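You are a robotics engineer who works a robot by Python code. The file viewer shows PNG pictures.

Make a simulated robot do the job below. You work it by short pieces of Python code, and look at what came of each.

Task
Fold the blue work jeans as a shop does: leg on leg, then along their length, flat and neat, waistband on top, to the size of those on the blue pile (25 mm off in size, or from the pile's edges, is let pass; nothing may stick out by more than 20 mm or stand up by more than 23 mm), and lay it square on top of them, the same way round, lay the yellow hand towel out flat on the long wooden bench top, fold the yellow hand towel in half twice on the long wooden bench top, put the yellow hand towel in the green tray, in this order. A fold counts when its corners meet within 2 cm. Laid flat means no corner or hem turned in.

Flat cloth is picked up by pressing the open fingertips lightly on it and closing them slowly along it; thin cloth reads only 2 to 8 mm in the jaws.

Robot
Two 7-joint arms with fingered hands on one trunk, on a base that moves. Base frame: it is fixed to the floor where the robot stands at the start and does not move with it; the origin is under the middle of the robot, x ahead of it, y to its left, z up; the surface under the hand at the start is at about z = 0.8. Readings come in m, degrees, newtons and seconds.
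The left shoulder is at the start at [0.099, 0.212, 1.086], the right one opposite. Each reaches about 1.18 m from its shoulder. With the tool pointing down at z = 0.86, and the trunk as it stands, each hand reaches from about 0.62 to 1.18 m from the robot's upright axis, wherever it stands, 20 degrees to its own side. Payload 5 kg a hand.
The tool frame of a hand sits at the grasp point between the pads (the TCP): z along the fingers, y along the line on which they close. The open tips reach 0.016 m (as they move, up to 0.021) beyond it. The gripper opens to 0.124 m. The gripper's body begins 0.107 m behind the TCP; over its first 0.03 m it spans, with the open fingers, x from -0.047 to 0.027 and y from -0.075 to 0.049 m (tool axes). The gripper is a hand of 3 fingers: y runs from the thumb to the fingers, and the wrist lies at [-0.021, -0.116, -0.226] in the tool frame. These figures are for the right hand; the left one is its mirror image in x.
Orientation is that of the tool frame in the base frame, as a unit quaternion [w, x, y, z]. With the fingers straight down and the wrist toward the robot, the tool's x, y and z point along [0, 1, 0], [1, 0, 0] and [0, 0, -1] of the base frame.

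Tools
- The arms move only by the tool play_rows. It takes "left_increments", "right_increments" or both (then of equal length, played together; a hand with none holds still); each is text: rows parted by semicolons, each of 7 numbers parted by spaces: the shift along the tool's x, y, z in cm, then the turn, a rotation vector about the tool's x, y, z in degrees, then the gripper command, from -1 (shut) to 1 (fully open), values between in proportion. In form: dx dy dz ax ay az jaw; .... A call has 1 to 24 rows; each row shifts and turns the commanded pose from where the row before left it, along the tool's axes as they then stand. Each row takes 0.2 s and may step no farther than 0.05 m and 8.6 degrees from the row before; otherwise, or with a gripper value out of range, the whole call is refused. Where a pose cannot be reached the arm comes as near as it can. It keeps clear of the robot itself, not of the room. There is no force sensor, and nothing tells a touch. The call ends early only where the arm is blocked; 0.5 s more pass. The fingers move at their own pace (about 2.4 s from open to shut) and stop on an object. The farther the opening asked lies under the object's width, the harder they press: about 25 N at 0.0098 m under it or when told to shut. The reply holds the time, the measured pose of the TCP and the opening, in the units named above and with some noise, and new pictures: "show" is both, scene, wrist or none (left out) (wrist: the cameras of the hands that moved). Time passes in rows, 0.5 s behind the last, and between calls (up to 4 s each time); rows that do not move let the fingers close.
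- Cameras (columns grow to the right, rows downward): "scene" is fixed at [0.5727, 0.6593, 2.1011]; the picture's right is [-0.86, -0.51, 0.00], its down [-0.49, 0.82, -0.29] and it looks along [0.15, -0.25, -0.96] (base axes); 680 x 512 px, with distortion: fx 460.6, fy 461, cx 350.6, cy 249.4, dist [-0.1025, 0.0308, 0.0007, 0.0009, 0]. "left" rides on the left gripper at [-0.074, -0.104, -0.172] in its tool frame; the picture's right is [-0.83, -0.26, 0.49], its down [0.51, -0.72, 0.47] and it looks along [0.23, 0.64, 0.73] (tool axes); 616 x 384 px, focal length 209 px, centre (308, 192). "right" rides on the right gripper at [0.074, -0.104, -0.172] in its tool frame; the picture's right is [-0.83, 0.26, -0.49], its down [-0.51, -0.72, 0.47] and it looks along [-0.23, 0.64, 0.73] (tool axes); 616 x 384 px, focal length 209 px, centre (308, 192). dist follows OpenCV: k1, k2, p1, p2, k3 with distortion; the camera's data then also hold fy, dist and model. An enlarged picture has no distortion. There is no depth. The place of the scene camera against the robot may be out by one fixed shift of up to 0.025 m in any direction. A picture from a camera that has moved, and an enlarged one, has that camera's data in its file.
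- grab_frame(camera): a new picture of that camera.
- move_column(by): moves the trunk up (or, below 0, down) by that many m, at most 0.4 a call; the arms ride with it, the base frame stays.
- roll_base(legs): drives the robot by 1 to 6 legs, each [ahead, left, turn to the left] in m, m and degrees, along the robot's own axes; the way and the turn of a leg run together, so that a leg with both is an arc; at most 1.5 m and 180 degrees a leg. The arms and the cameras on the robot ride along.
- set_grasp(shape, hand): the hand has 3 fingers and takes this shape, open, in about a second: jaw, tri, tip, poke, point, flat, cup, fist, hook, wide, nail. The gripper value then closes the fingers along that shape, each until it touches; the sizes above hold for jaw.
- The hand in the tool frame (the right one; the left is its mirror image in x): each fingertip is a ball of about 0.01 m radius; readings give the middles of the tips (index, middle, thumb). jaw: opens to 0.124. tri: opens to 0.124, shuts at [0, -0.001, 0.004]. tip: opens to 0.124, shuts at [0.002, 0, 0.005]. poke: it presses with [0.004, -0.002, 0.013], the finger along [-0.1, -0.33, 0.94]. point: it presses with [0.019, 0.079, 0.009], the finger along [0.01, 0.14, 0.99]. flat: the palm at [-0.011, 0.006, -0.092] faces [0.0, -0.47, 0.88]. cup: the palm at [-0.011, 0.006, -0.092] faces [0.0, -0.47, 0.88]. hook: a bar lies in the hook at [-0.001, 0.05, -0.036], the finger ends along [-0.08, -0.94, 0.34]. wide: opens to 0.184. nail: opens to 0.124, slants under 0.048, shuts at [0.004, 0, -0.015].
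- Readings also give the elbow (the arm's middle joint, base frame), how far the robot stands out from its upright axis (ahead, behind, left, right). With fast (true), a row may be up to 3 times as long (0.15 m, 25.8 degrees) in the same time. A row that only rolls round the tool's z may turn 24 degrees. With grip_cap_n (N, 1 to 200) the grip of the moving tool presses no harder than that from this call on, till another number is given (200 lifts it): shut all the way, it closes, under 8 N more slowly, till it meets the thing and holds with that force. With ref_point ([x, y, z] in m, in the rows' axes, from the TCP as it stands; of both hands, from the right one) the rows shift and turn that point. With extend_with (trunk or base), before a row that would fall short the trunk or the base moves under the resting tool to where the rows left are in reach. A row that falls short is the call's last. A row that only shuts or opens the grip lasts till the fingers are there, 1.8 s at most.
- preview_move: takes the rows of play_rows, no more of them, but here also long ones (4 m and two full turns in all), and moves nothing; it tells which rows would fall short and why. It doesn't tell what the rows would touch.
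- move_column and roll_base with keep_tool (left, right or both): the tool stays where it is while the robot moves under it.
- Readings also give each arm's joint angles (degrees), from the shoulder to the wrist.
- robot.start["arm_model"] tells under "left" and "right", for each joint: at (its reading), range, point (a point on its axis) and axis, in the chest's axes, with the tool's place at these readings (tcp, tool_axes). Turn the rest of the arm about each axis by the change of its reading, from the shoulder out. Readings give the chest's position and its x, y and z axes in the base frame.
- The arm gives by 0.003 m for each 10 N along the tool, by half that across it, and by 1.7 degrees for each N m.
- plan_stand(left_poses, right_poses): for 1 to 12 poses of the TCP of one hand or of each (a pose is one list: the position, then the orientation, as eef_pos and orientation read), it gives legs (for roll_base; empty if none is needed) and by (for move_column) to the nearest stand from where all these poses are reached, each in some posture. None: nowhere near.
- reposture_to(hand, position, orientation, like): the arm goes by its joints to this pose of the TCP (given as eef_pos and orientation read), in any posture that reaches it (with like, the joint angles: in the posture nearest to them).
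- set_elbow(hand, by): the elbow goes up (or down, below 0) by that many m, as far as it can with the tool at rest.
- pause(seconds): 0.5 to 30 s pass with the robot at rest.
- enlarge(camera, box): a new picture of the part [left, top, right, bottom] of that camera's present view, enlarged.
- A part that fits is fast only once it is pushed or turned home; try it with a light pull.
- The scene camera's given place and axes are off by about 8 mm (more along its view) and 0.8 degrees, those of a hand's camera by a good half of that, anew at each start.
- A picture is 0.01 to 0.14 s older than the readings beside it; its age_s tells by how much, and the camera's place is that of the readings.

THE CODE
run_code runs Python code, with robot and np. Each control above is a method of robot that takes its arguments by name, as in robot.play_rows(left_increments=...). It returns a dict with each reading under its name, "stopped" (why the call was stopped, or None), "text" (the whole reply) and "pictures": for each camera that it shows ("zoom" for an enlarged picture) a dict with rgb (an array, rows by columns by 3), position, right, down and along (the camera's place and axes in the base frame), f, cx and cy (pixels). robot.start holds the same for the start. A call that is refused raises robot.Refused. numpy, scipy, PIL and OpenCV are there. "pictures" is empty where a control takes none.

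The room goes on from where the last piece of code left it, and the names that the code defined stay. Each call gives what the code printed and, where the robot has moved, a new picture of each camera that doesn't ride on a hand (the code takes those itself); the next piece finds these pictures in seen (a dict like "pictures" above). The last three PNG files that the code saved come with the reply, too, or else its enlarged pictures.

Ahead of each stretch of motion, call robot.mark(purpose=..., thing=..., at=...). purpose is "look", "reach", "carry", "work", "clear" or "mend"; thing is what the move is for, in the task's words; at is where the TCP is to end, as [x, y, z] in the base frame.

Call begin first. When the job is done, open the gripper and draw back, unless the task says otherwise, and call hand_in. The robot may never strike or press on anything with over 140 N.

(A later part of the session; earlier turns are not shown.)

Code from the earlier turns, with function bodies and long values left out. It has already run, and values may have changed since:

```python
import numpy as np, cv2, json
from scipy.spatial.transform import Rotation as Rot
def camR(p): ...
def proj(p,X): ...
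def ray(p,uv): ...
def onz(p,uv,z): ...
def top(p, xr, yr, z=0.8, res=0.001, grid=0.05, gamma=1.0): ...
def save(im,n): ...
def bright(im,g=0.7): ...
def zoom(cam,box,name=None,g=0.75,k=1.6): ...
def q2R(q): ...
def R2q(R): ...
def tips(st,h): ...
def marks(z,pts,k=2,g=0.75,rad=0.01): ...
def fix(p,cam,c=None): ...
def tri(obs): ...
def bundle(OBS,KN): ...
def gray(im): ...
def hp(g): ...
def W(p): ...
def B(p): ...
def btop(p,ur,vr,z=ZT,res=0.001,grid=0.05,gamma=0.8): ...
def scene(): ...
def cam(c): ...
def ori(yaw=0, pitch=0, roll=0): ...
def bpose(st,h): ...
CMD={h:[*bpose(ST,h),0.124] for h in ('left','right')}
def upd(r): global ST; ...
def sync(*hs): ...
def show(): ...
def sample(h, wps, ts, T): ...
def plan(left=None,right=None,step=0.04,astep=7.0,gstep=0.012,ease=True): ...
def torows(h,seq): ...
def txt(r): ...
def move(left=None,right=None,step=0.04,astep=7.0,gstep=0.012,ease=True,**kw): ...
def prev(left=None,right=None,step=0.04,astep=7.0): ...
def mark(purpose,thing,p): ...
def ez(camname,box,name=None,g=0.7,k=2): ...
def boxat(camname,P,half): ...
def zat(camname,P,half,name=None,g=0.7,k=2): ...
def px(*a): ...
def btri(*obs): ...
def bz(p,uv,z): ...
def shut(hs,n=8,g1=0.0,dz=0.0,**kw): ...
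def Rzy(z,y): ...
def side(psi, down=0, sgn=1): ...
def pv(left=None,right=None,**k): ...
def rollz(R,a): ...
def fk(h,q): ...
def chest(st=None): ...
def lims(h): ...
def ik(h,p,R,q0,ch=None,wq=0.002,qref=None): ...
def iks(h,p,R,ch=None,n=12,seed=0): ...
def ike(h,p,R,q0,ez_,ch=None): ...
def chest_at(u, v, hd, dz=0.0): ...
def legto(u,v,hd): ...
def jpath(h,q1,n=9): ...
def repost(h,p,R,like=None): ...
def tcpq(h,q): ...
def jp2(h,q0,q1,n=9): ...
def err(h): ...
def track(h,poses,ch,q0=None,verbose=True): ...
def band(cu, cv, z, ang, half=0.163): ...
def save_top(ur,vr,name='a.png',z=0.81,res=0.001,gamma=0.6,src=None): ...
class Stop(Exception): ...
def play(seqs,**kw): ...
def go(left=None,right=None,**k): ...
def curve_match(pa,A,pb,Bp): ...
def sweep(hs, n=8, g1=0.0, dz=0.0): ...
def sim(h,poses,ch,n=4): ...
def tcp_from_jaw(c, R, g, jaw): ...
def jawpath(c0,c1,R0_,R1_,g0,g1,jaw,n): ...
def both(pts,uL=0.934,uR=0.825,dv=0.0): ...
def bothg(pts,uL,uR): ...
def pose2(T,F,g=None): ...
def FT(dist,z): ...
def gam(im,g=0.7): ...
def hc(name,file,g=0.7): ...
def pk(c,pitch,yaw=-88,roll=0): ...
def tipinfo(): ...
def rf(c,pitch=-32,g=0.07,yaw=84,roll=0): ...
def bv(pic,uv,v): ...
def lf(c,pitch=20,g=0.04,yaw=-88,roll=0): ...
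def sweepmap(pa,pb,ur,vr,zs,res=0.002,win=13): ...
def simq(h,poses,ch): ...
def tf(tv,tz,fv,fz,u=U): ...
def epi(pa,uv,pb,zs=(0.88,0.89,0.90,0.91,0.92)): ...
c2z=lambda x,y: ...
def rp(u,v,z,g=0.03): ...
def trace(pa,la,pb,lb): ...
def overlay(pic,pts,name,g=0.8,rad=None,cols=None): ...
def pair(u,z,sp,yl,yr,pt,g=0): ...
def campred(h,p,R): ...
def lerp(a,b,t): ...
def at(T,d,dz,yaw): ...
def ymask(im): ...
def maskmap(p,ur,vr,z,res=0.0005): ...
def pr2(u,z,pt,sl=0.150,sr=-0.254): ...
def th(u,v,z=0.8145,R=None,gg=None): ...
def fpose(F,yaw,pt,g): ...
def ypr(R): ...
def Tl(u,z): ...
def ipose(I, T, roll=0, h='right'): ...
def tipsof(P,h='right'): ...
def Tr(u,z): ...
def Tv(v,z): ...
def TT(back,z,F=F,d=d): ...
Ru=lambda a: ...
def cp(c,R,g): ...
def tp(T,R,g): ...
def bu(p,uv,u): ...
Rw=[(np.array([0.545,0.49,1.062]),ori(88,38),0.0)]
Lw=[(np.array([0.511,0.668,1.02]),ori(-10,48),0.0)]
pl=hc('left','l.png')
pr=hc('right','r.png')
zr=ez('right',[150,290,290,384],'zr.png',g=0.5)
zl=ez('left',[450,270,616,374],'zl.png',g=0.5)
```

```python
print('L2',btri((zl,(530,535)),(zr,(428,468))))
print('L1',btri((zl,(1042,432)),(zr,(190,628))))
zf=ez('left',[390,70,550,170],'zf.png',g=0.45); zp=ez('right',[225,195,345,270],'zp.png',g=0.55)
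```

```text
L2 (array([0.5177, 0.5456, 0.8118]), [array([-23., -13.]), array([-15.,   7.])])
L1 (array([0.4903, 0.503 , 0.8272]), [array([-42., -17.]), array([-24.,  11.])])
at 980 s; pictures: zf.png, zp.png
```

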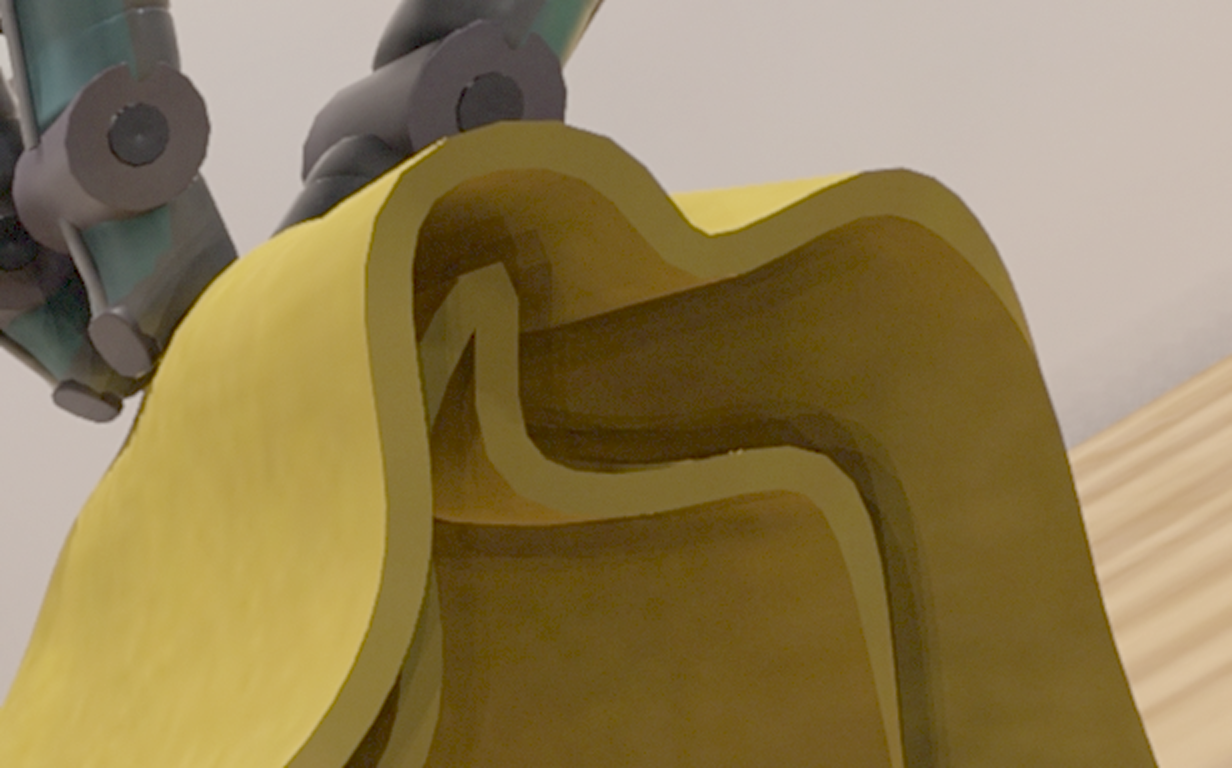

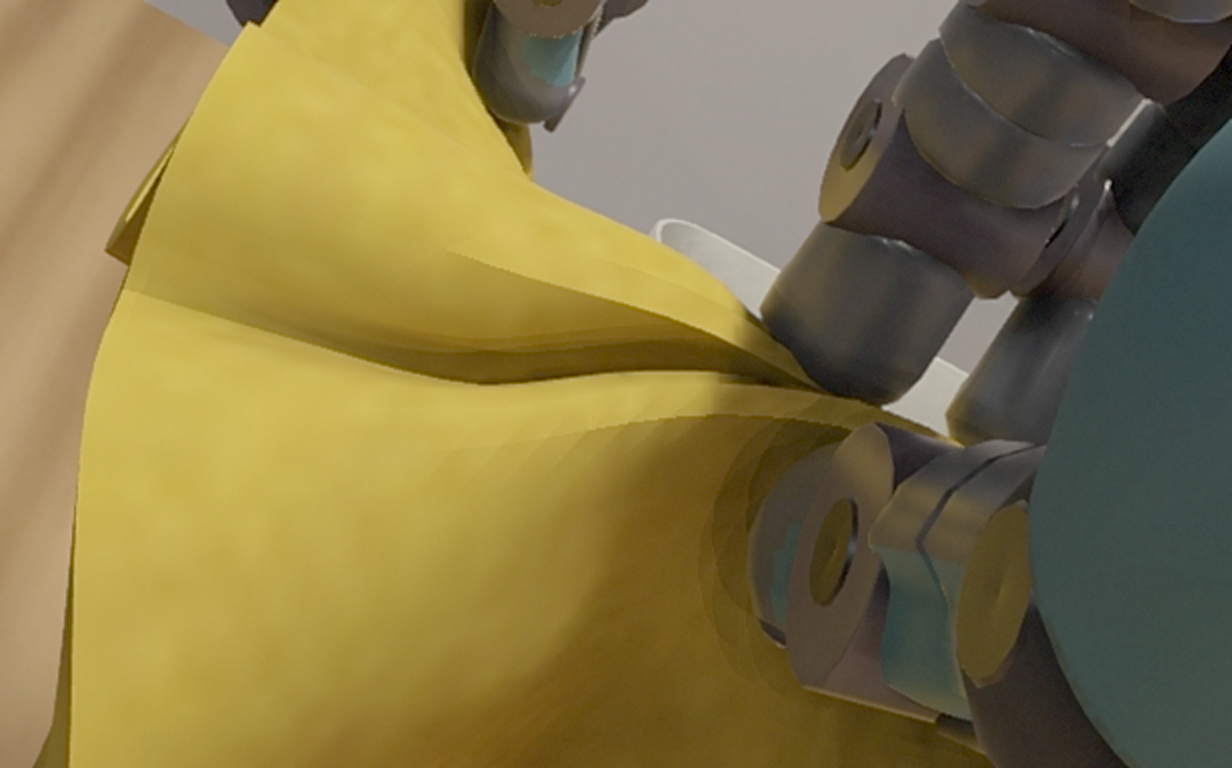

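```python
Rw=[(np.array([0.575,0.495,1.09]),ori(88,42),0.0),(np.array([0.60,0.51,1.125]),ori(88,48),0.0)]
Lw=[(np.array([0.54,0.66,1.16]),Ru(10)@ori(-5,52),0.0),(np.array([0.565,0.60,1.29]),Ru(35)@ori(0,60),0.0)]
for a,b in zip(Rw,Lw): print(np.linalg.norm(a[0]-b[0]).round(3))
print(pv(left=Lw,right=Rw))
print(simq('left',[(p,R) for p,R,g in Lw],chest())[0])
L2w=[([0.565,0.62,1.27],Ru(55)@ori(0,65)),([0.53,0.42,1.2],Ru(60)@ori(0,65)),([0.49,0.2,1.03],Ru(50)@ori(0,60)),([0.49,0.33,0.97],Ru(20)@ori(0,50)),([0.47,0.38,0.83],ori(0,10))]
print(simq('left',L2w,chest())[0])
pos,f=campred('left',Lw[-1][0],Lw[-1][1]); print(pos)
```

```text
0.183
0.191
9 rows: every row is in reach
   l [0.54 0.66 1.16] [ 157.   80. -124.  122.    6.  -35.   81.] e 0.000 m 12 elb [-0.07  0.95  1.23] wr [0.29 0.69 1.21]
   l [0.56 0.6  1.29] [137.  71. -89. 122.  14. -47.  46.] e 0.000 m 22 elb [0.01 0.93 1.23] wr [0.31 0.61 1.31]

   l [0.56 0.62 1.27] [141.  74. -98. 121.   7. -37.  33.] e 0.000 m 22 elb [-0.01  0.94  1.23] wr [0.31 0.64 1.28]
   l [0.53 0.42 1.2 ] [132.  55. -96. 131.  -2. -65.  35.] e 0.000 m 12 elb [0.13 0.86 1.23] wr [0.28 0.44 1.21]
   l [0.49 0.2  1.03] [ 129.   18. -115.  123.   -7.  -99.   62.] e 0.000 m 16 elb [0.29 0.61 1.23] wr [0.24 0.2  1.05]
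   l [0.49 0.33 0.97] [ 131.   34. -122.  129.   -6.  -94.   96.] e 0.000 m 14 elb [0.24 0.73 1.23] wr [0.24 0.33 1.03]
   l [0.47 0.38 0.83] [ 132.   42. -122.  122.   31.  -65.  103.] e 0.000 m 22 elb [0.21 0.78 1.23] wr [0.32 0.4  1.03]

[0.364  0.5417 1.2442]
at 980 s; pictures: scene
```

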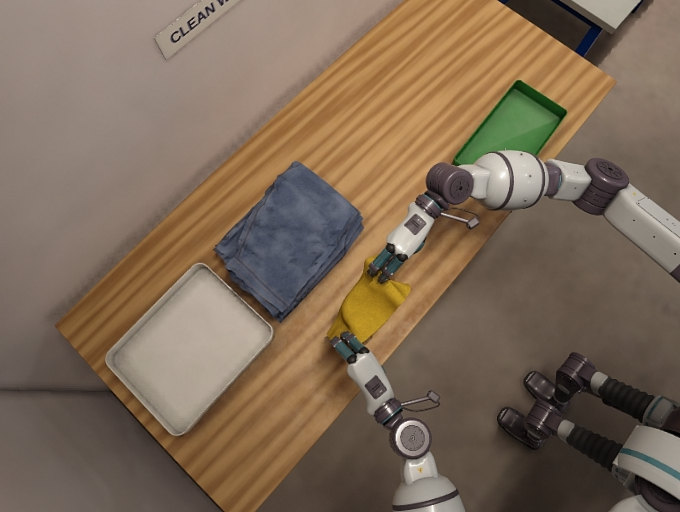

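```python
show()
mark('mend','yellow hand towel',Lw[-1][0])
go(left=Lw,right=Rw,step=0.025,astep=5)
mark('clear','yellow hand towel, fold',[0.60,0.33,1.0])
p,R,g=CMD['right']
R1=[(p+np.array([0,-0.004,0.003]),R,0.03),(p+np.array([0.0,-0.05,0.02]),R,0.045),(np.array([0.60,0.33,1.0]),ori(85,36),0.045)]
go(right=R1,step=0.025,gstep=0.011,astep=5)
upd(robot.pause(seconds=1.5))
show()
pl=hc('left','l.png'); pr=hc('right','r.png'); zs=zat('scene',[0.54,0.58,1.0],0.2,'zs.png')
```

```text
left p [0.5108 0.6682 1.0197] err [-0.2  0.2 -0.3] ang 0.4 open 0.0047 q [76.4, 84.5, -55.2, 121.4, -11.1, -25.9, 95.2] elb [-0.1   0.96  1.14]
right p [0.5475 0.4919 1.0618] err [ 2.5  1.9 -0.2] ang 0.3 open 0.0067 q [102.5, 18.7, -60.8, 80.0, 115.3, -47.5, -47.1] elb [ 0.28 -0.06  1.04]
base [-0.2475  0.2734] 0.6000000000000014 trunk [-0.371, 0.192] t 979.1 stopped None
left p [0.5643 0.6009 1.2882] err [-0.7  0.9 -1.8] ang 0.3 open 0.0046 q [108.8, 68.1, -57.0, 121.7, 17.2, -49.7, 33.0] elb [0.04 0.92 1.15]
right p [0.5997 0.3328 1.0012] err [-0.3  2.8  1.2] ang 0.3 open 0.043 q [96.7, 28.1, -54.6, 76.2, 119.4, -56.5, -57.7] elb [ 0.24 -0.13  1.01]
base [-0.2475  0.2734] 0.6000000000000014 trunk [-0.371, 0.192] t 988.8 stopped None
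at 992 s; pictures: scene, l.png, r.png, zs.png
```

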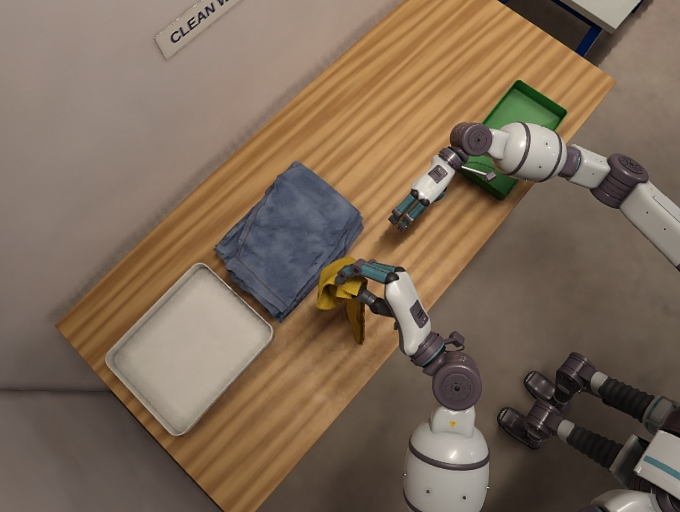

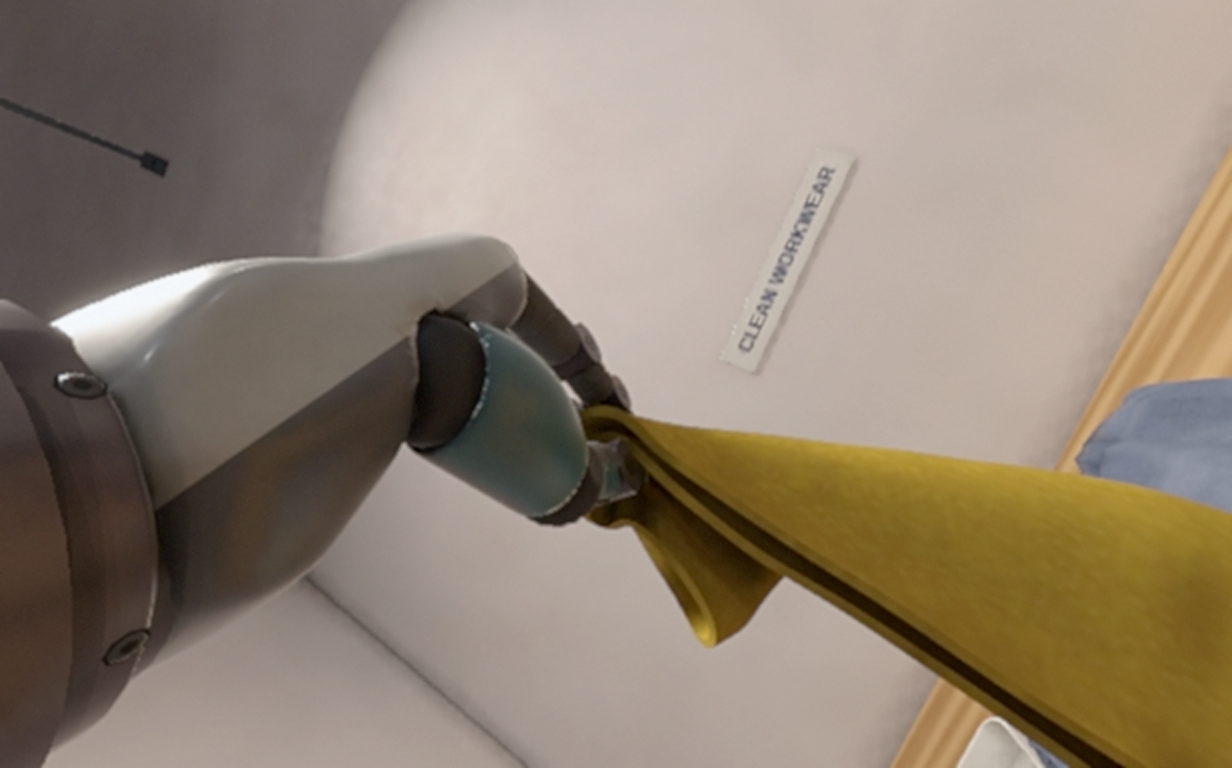

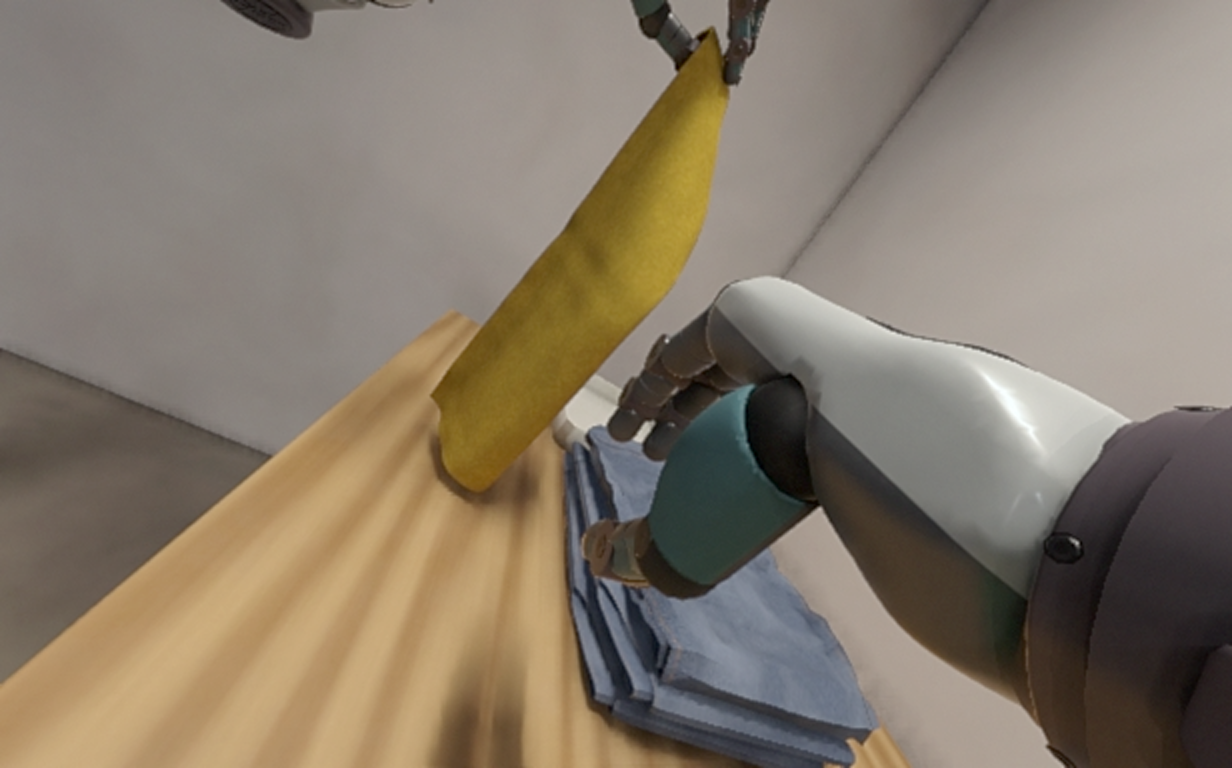

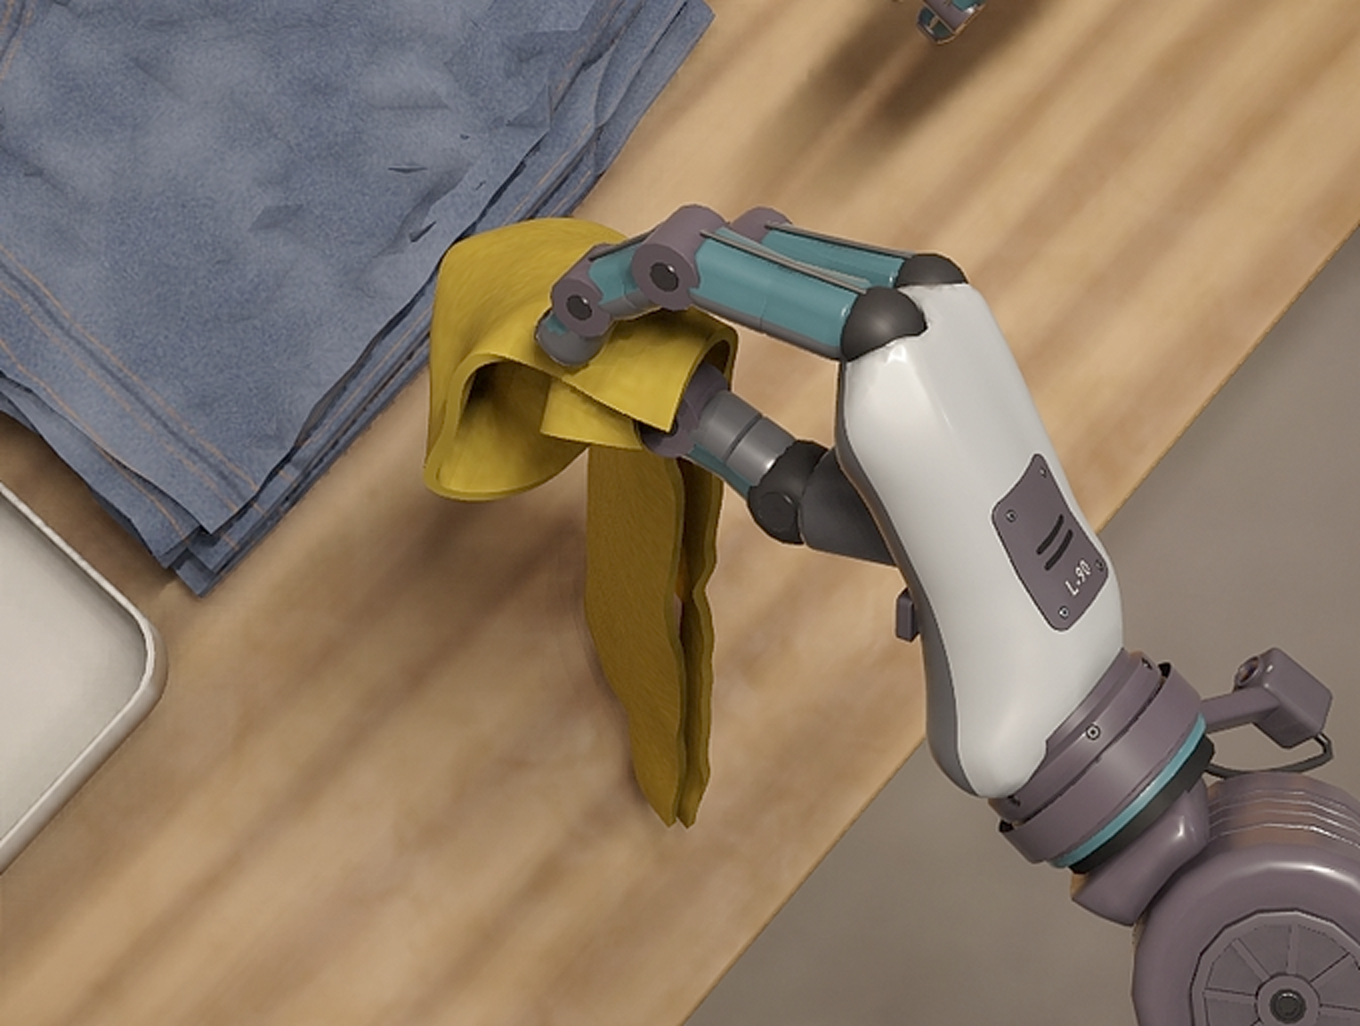

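```python
zr=ez('right',[190,170,300,260],'zr.png',g=0.5); zs2=zat('scene',[0.52,0.61,0.84],0.08,'zs2.png',g=0.5)
print('hem corner',btri((pr,(432,398)),(zs,(686,826))))
print('far',[bz(pr,(478,490),z).round(3) for z in (0.803,0.81,0.82,0.83)])
print('top far',btri((pl,(708,643)),(zs,(430,485))))
zs3=zat('scene',[0.55,0.61,1.28],0.04,'zs3.png',g=0.5)
```

```text
hem corner (array([0.4751, 0.6598, 0.8303]), [array([-10.,  -4.]), array([-22., -18.])])
far [array([0.58 , 0.564, 0.803]), array([0.578, 0.554, 0.81 ]), array([0.575, 0.539, 0.82 ]), array([0.573, 0.524, 0.83 ])]
top far (array([0.5843, 0.66  , 1.2084]), [array([ 1., -6.]), array([-2.,  8.])])
at 998 s; pictures: zr.png, zs2.png, zs3.png
```

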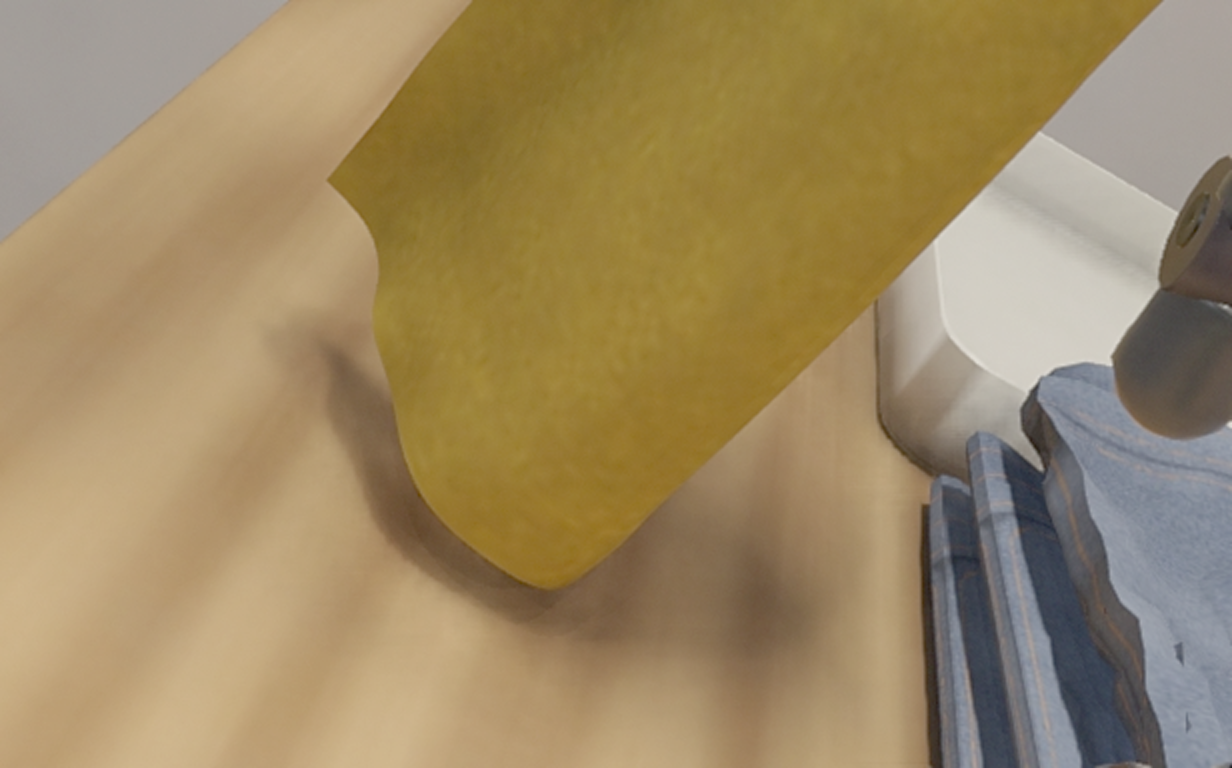

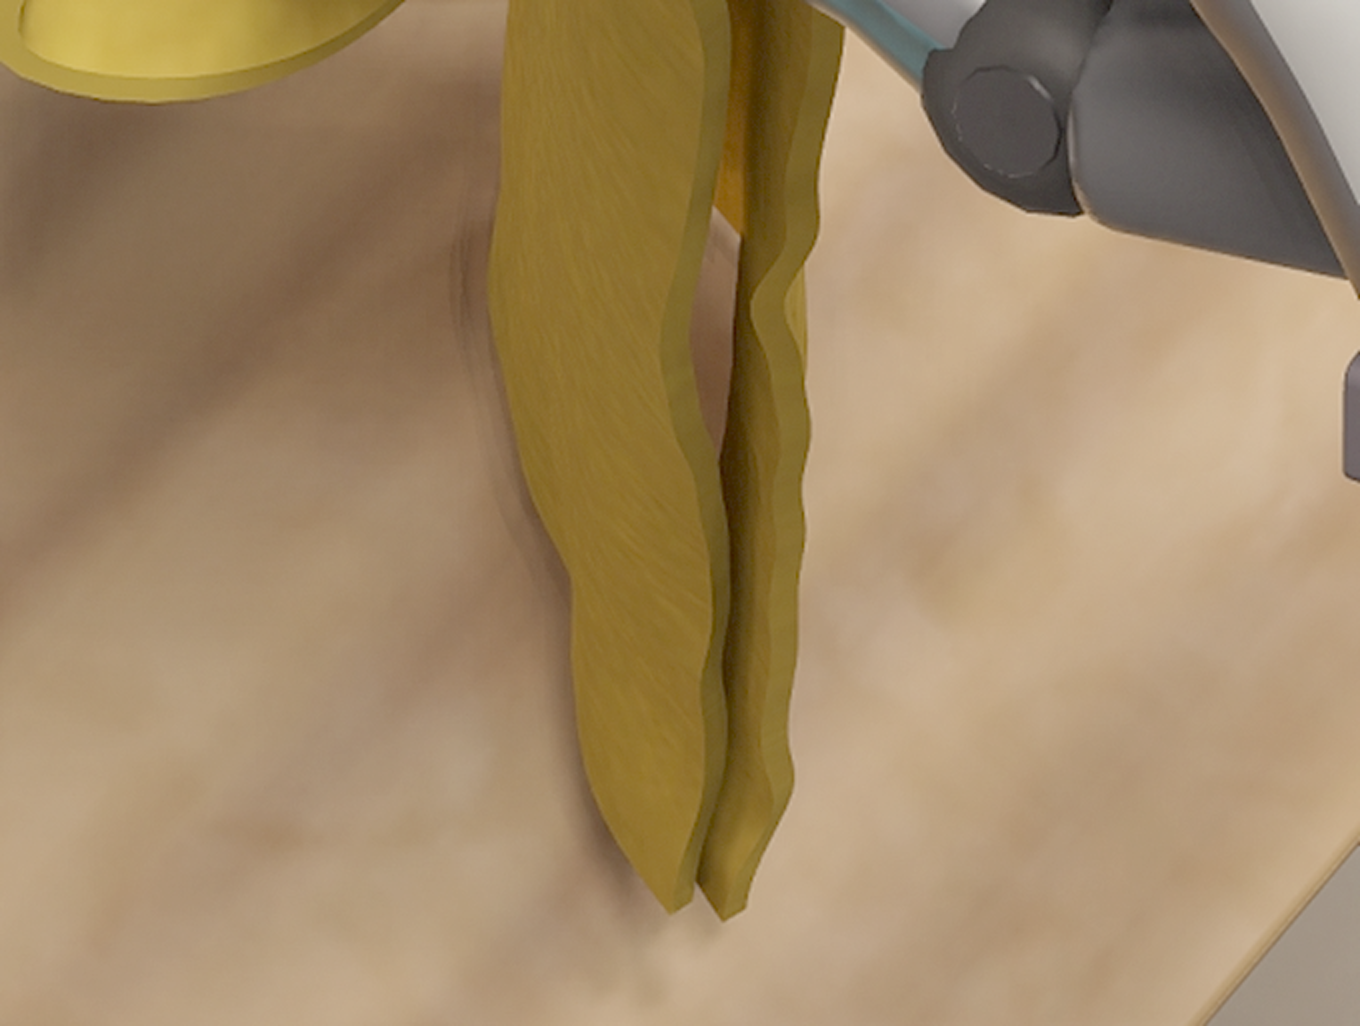

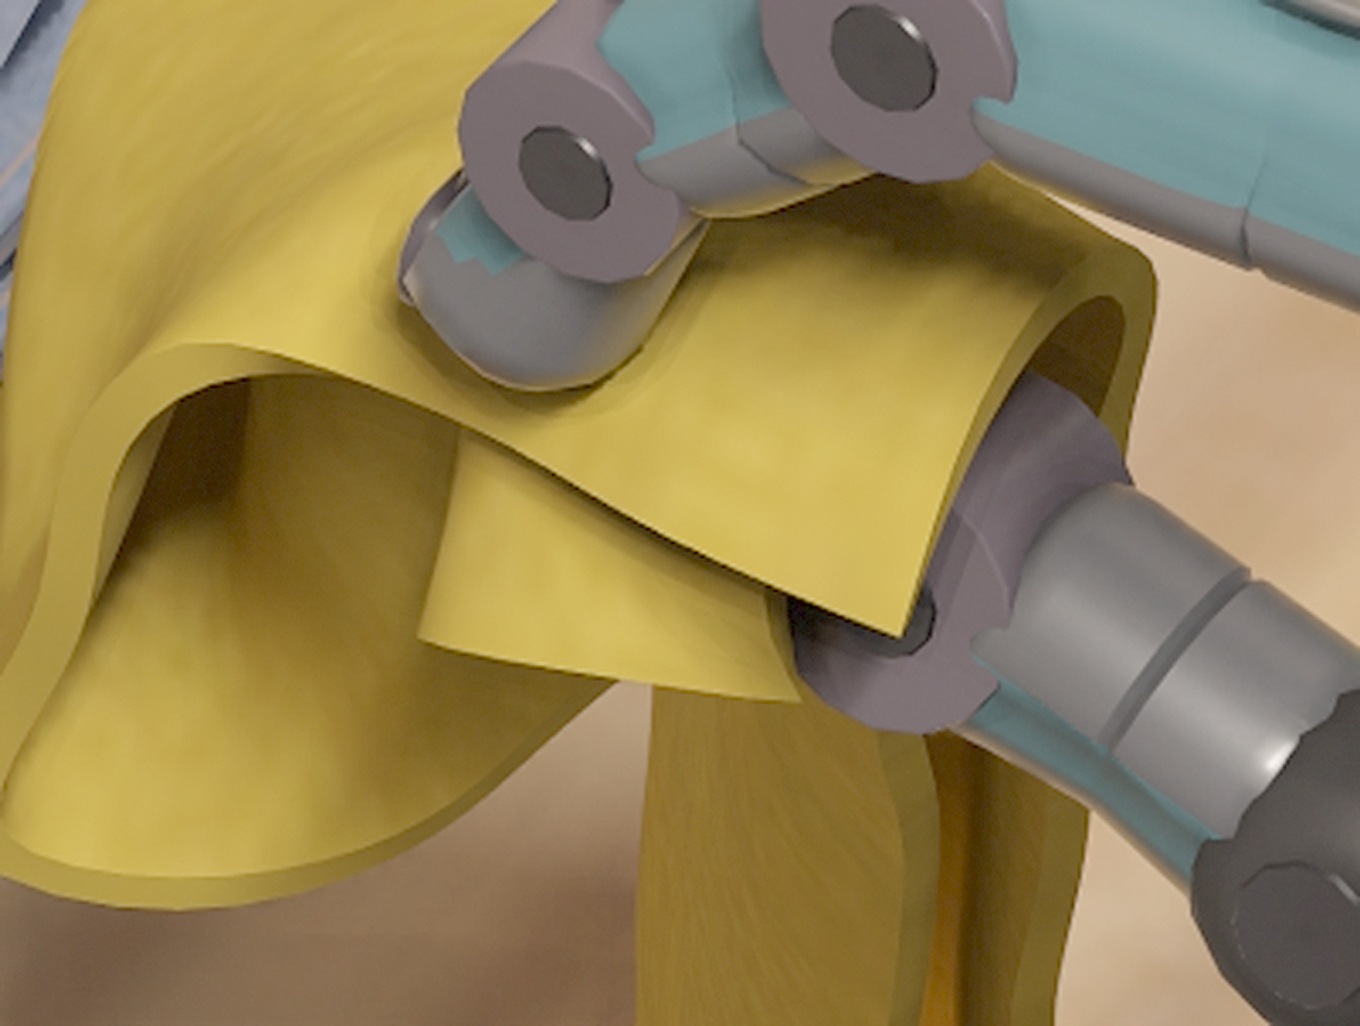

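```python
Lw=[(np.array([0.575,0.62,1.297]),Rot.from_euler('z',8,degrees=True).as_matrix()@Ru(68)@ori(0,72),0.0)]
print(pv(left=Lw))
mark('work','yellow hand towel, second fold',[0.47,0.38,0.83])
go(left=Lw,step=0.01,astep=4)
upd(robot.pause(seconds=1.5))
show()
pr=hc('right','r.png'); zs=zat('scene',[0.55,0.6,1.0],0.2,'zs.png'); zr=ez('right',[190,170,300,260],'zr.png',g=0.5)
```

```text
6 rows: every row is in reach
left p [0.5734 0.6203 1.2978] err [-1.6  0.3  0.8] ang 0.2 open 0.0045 q [115.1, 70.7, -65.7, 119.8, 16.6, -39.7, 3.0] elb [0.02 0.93 1.17]
right p [0.5996 0.3329 1.0005] err [-0.4  2.9  0.5] ang 0.3 open 0.043 q [96.8, 28.1, -54.5, 76.3, 119.4, -56.5, -57.6] elb [ 0.24 -0.13  1.02]
base [-0.2475  0.2734] 0.6000000000000014 trunk [-0.371, 0.192] t 1002.3 stopped None
at 1004 s; pictures: scene, r.png, zs.png, zr.png
```

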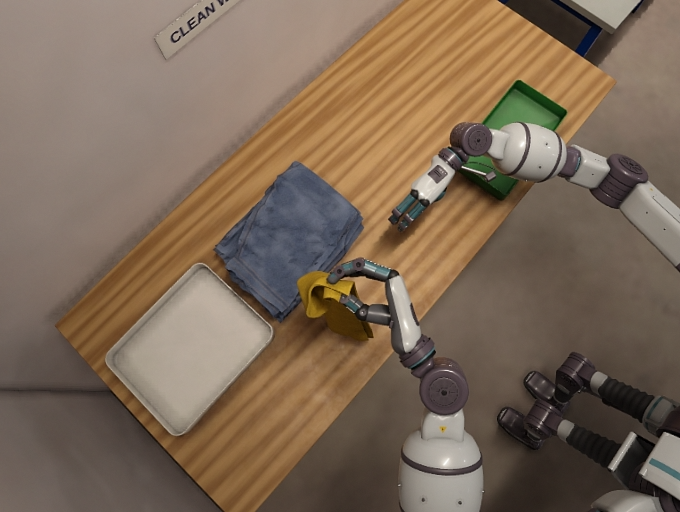

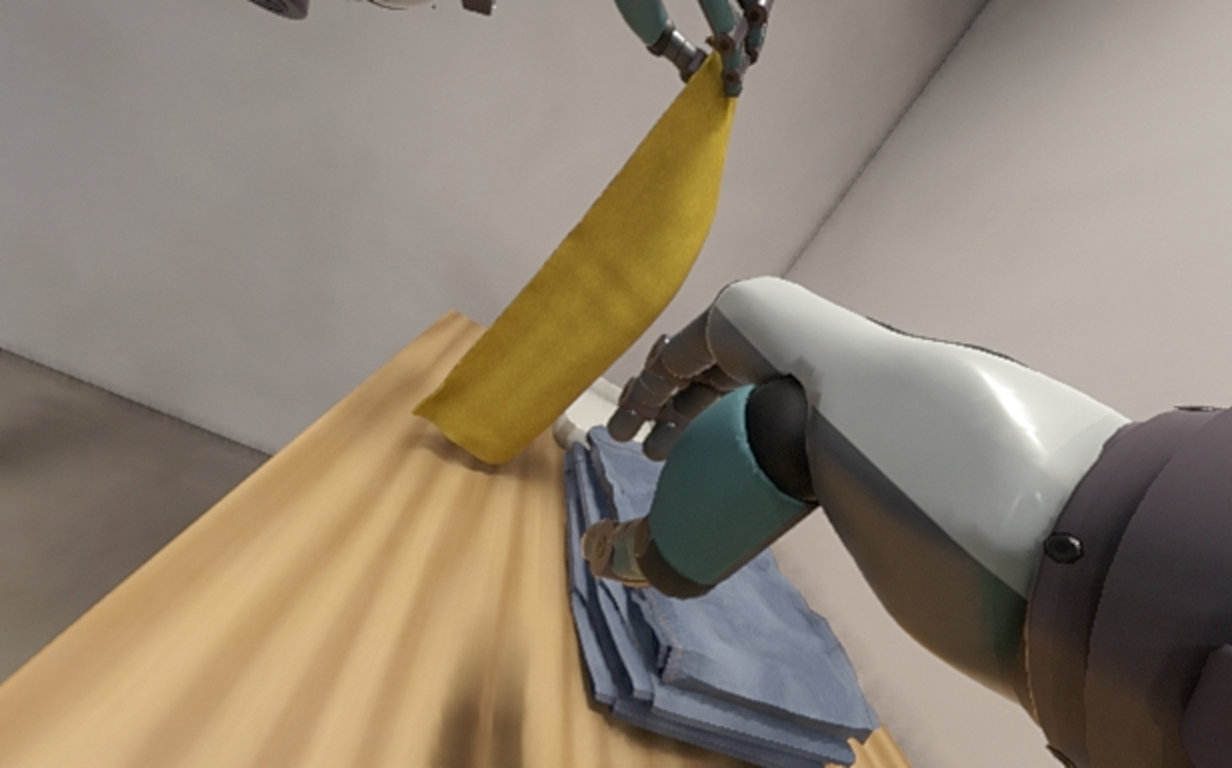

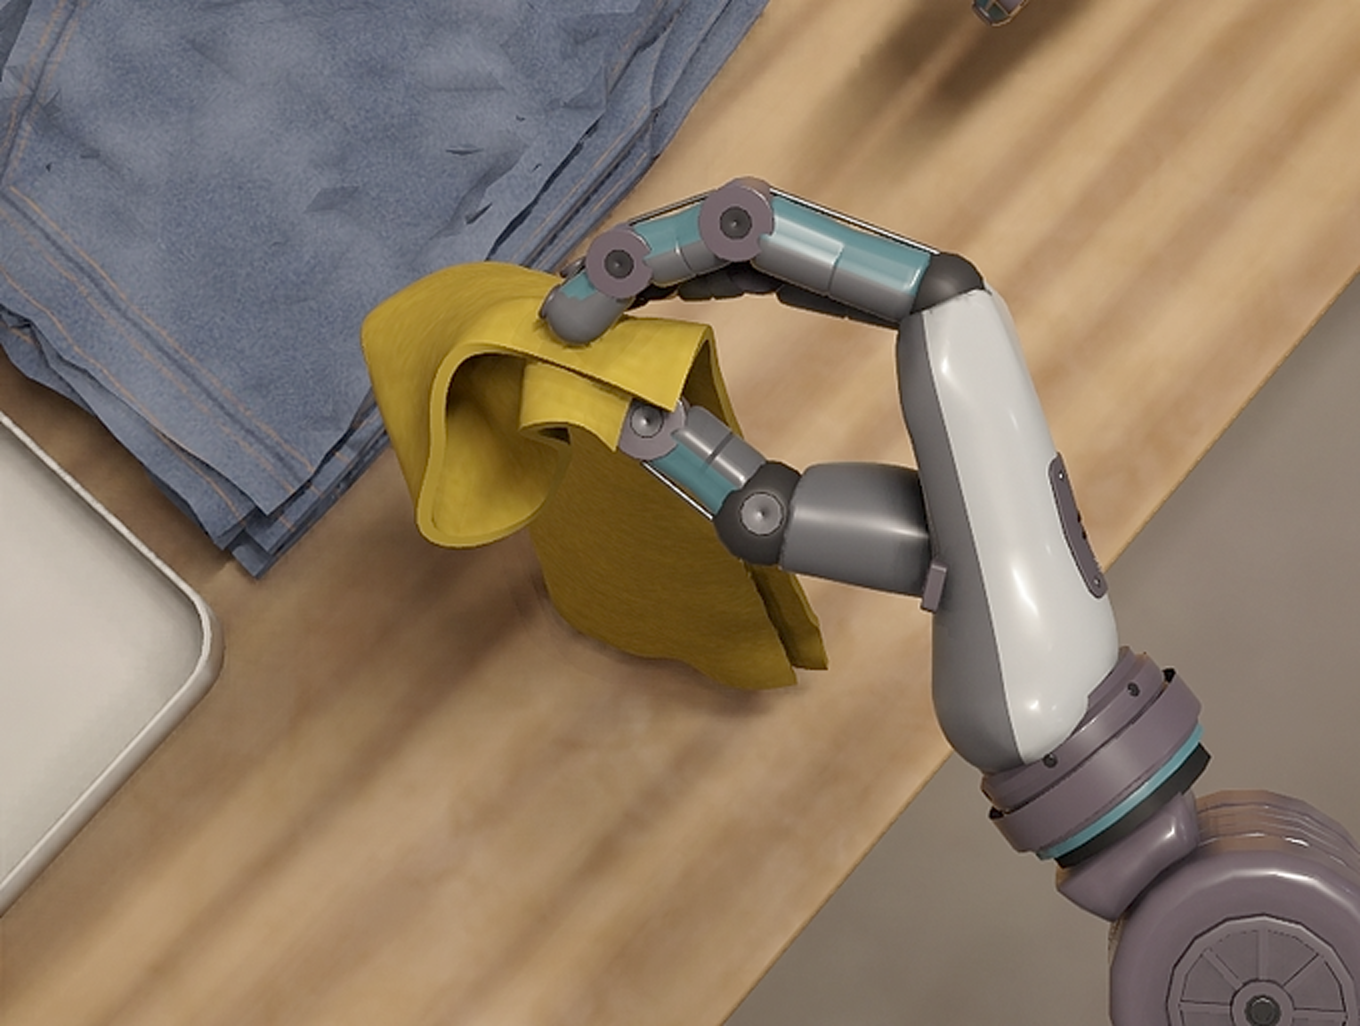

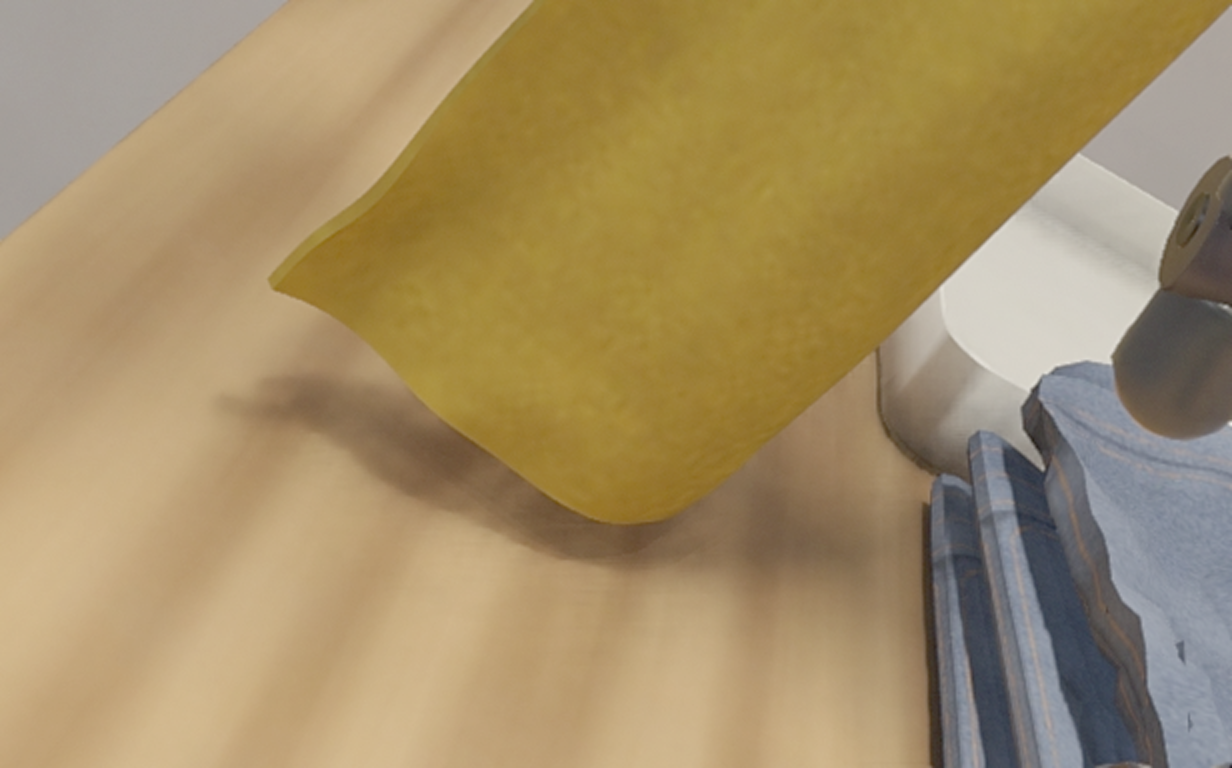

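```python
Rz=lambda a: Rot.from_euler('z',a,degrees=True).as_matrix()
RH=CMD['left'][1]
Lw=[(np.array([0.566,0.57,1.279]),RH,0.0),(np.array([0.552,0.48,1.255]),Rz(6)@Ru(66)@ori(0,72),0.0),(np.array([0.538,0.39,1.215]),Rz(4)@Ru(62)@ori(0,72),0.0)]
Rw=[(np.array([0.602,0.29,1.0]),ori(85,36),0.045),(np.array([0.606,0.21,1.0]),ori(85,36),0.045),(np.array([0.61,0.13,1.0]),ori(85,34),0.045)]
print(pv(left=Lw,right=Rw))
go(left=Lw,right=Rw,step=0.018,astep=4)
show()
pr=hc('right','r.png'); zs=zat('scene',[0.53,0.48,0.88],0.18,'zs.png'); zr=zat('right',[0.53,0.5,0.84],0.12,'zr.png',g=0.5)
```

```text
8 rows: every row is in reach
left p [0.5367 0.3914 1.2133] err [-1.3  1.4 -1.7] ang 0.4 open 0.0045 q [106.4, 49.4, -67.4, 129.7, -3.1, -63.6, 14.3] elb [0.16 0.83 1.1 ]
right p [0.61   0.1301 1.0003] err [0.  0.1 0.3] ang 0.6 open 0.043 q [95.6, 39.4, -49.0, 71.0, 126.0, -70.9, -66.5] elb [ 0.2  -0.22  1.03]
base [-0.2475  0.2734] 0.6000000000000014 trunk [-0.371, 0.192] t 1007.0 stopped None
at 1009 s; pictures: scene, r.png, zs.png, zr.png
```

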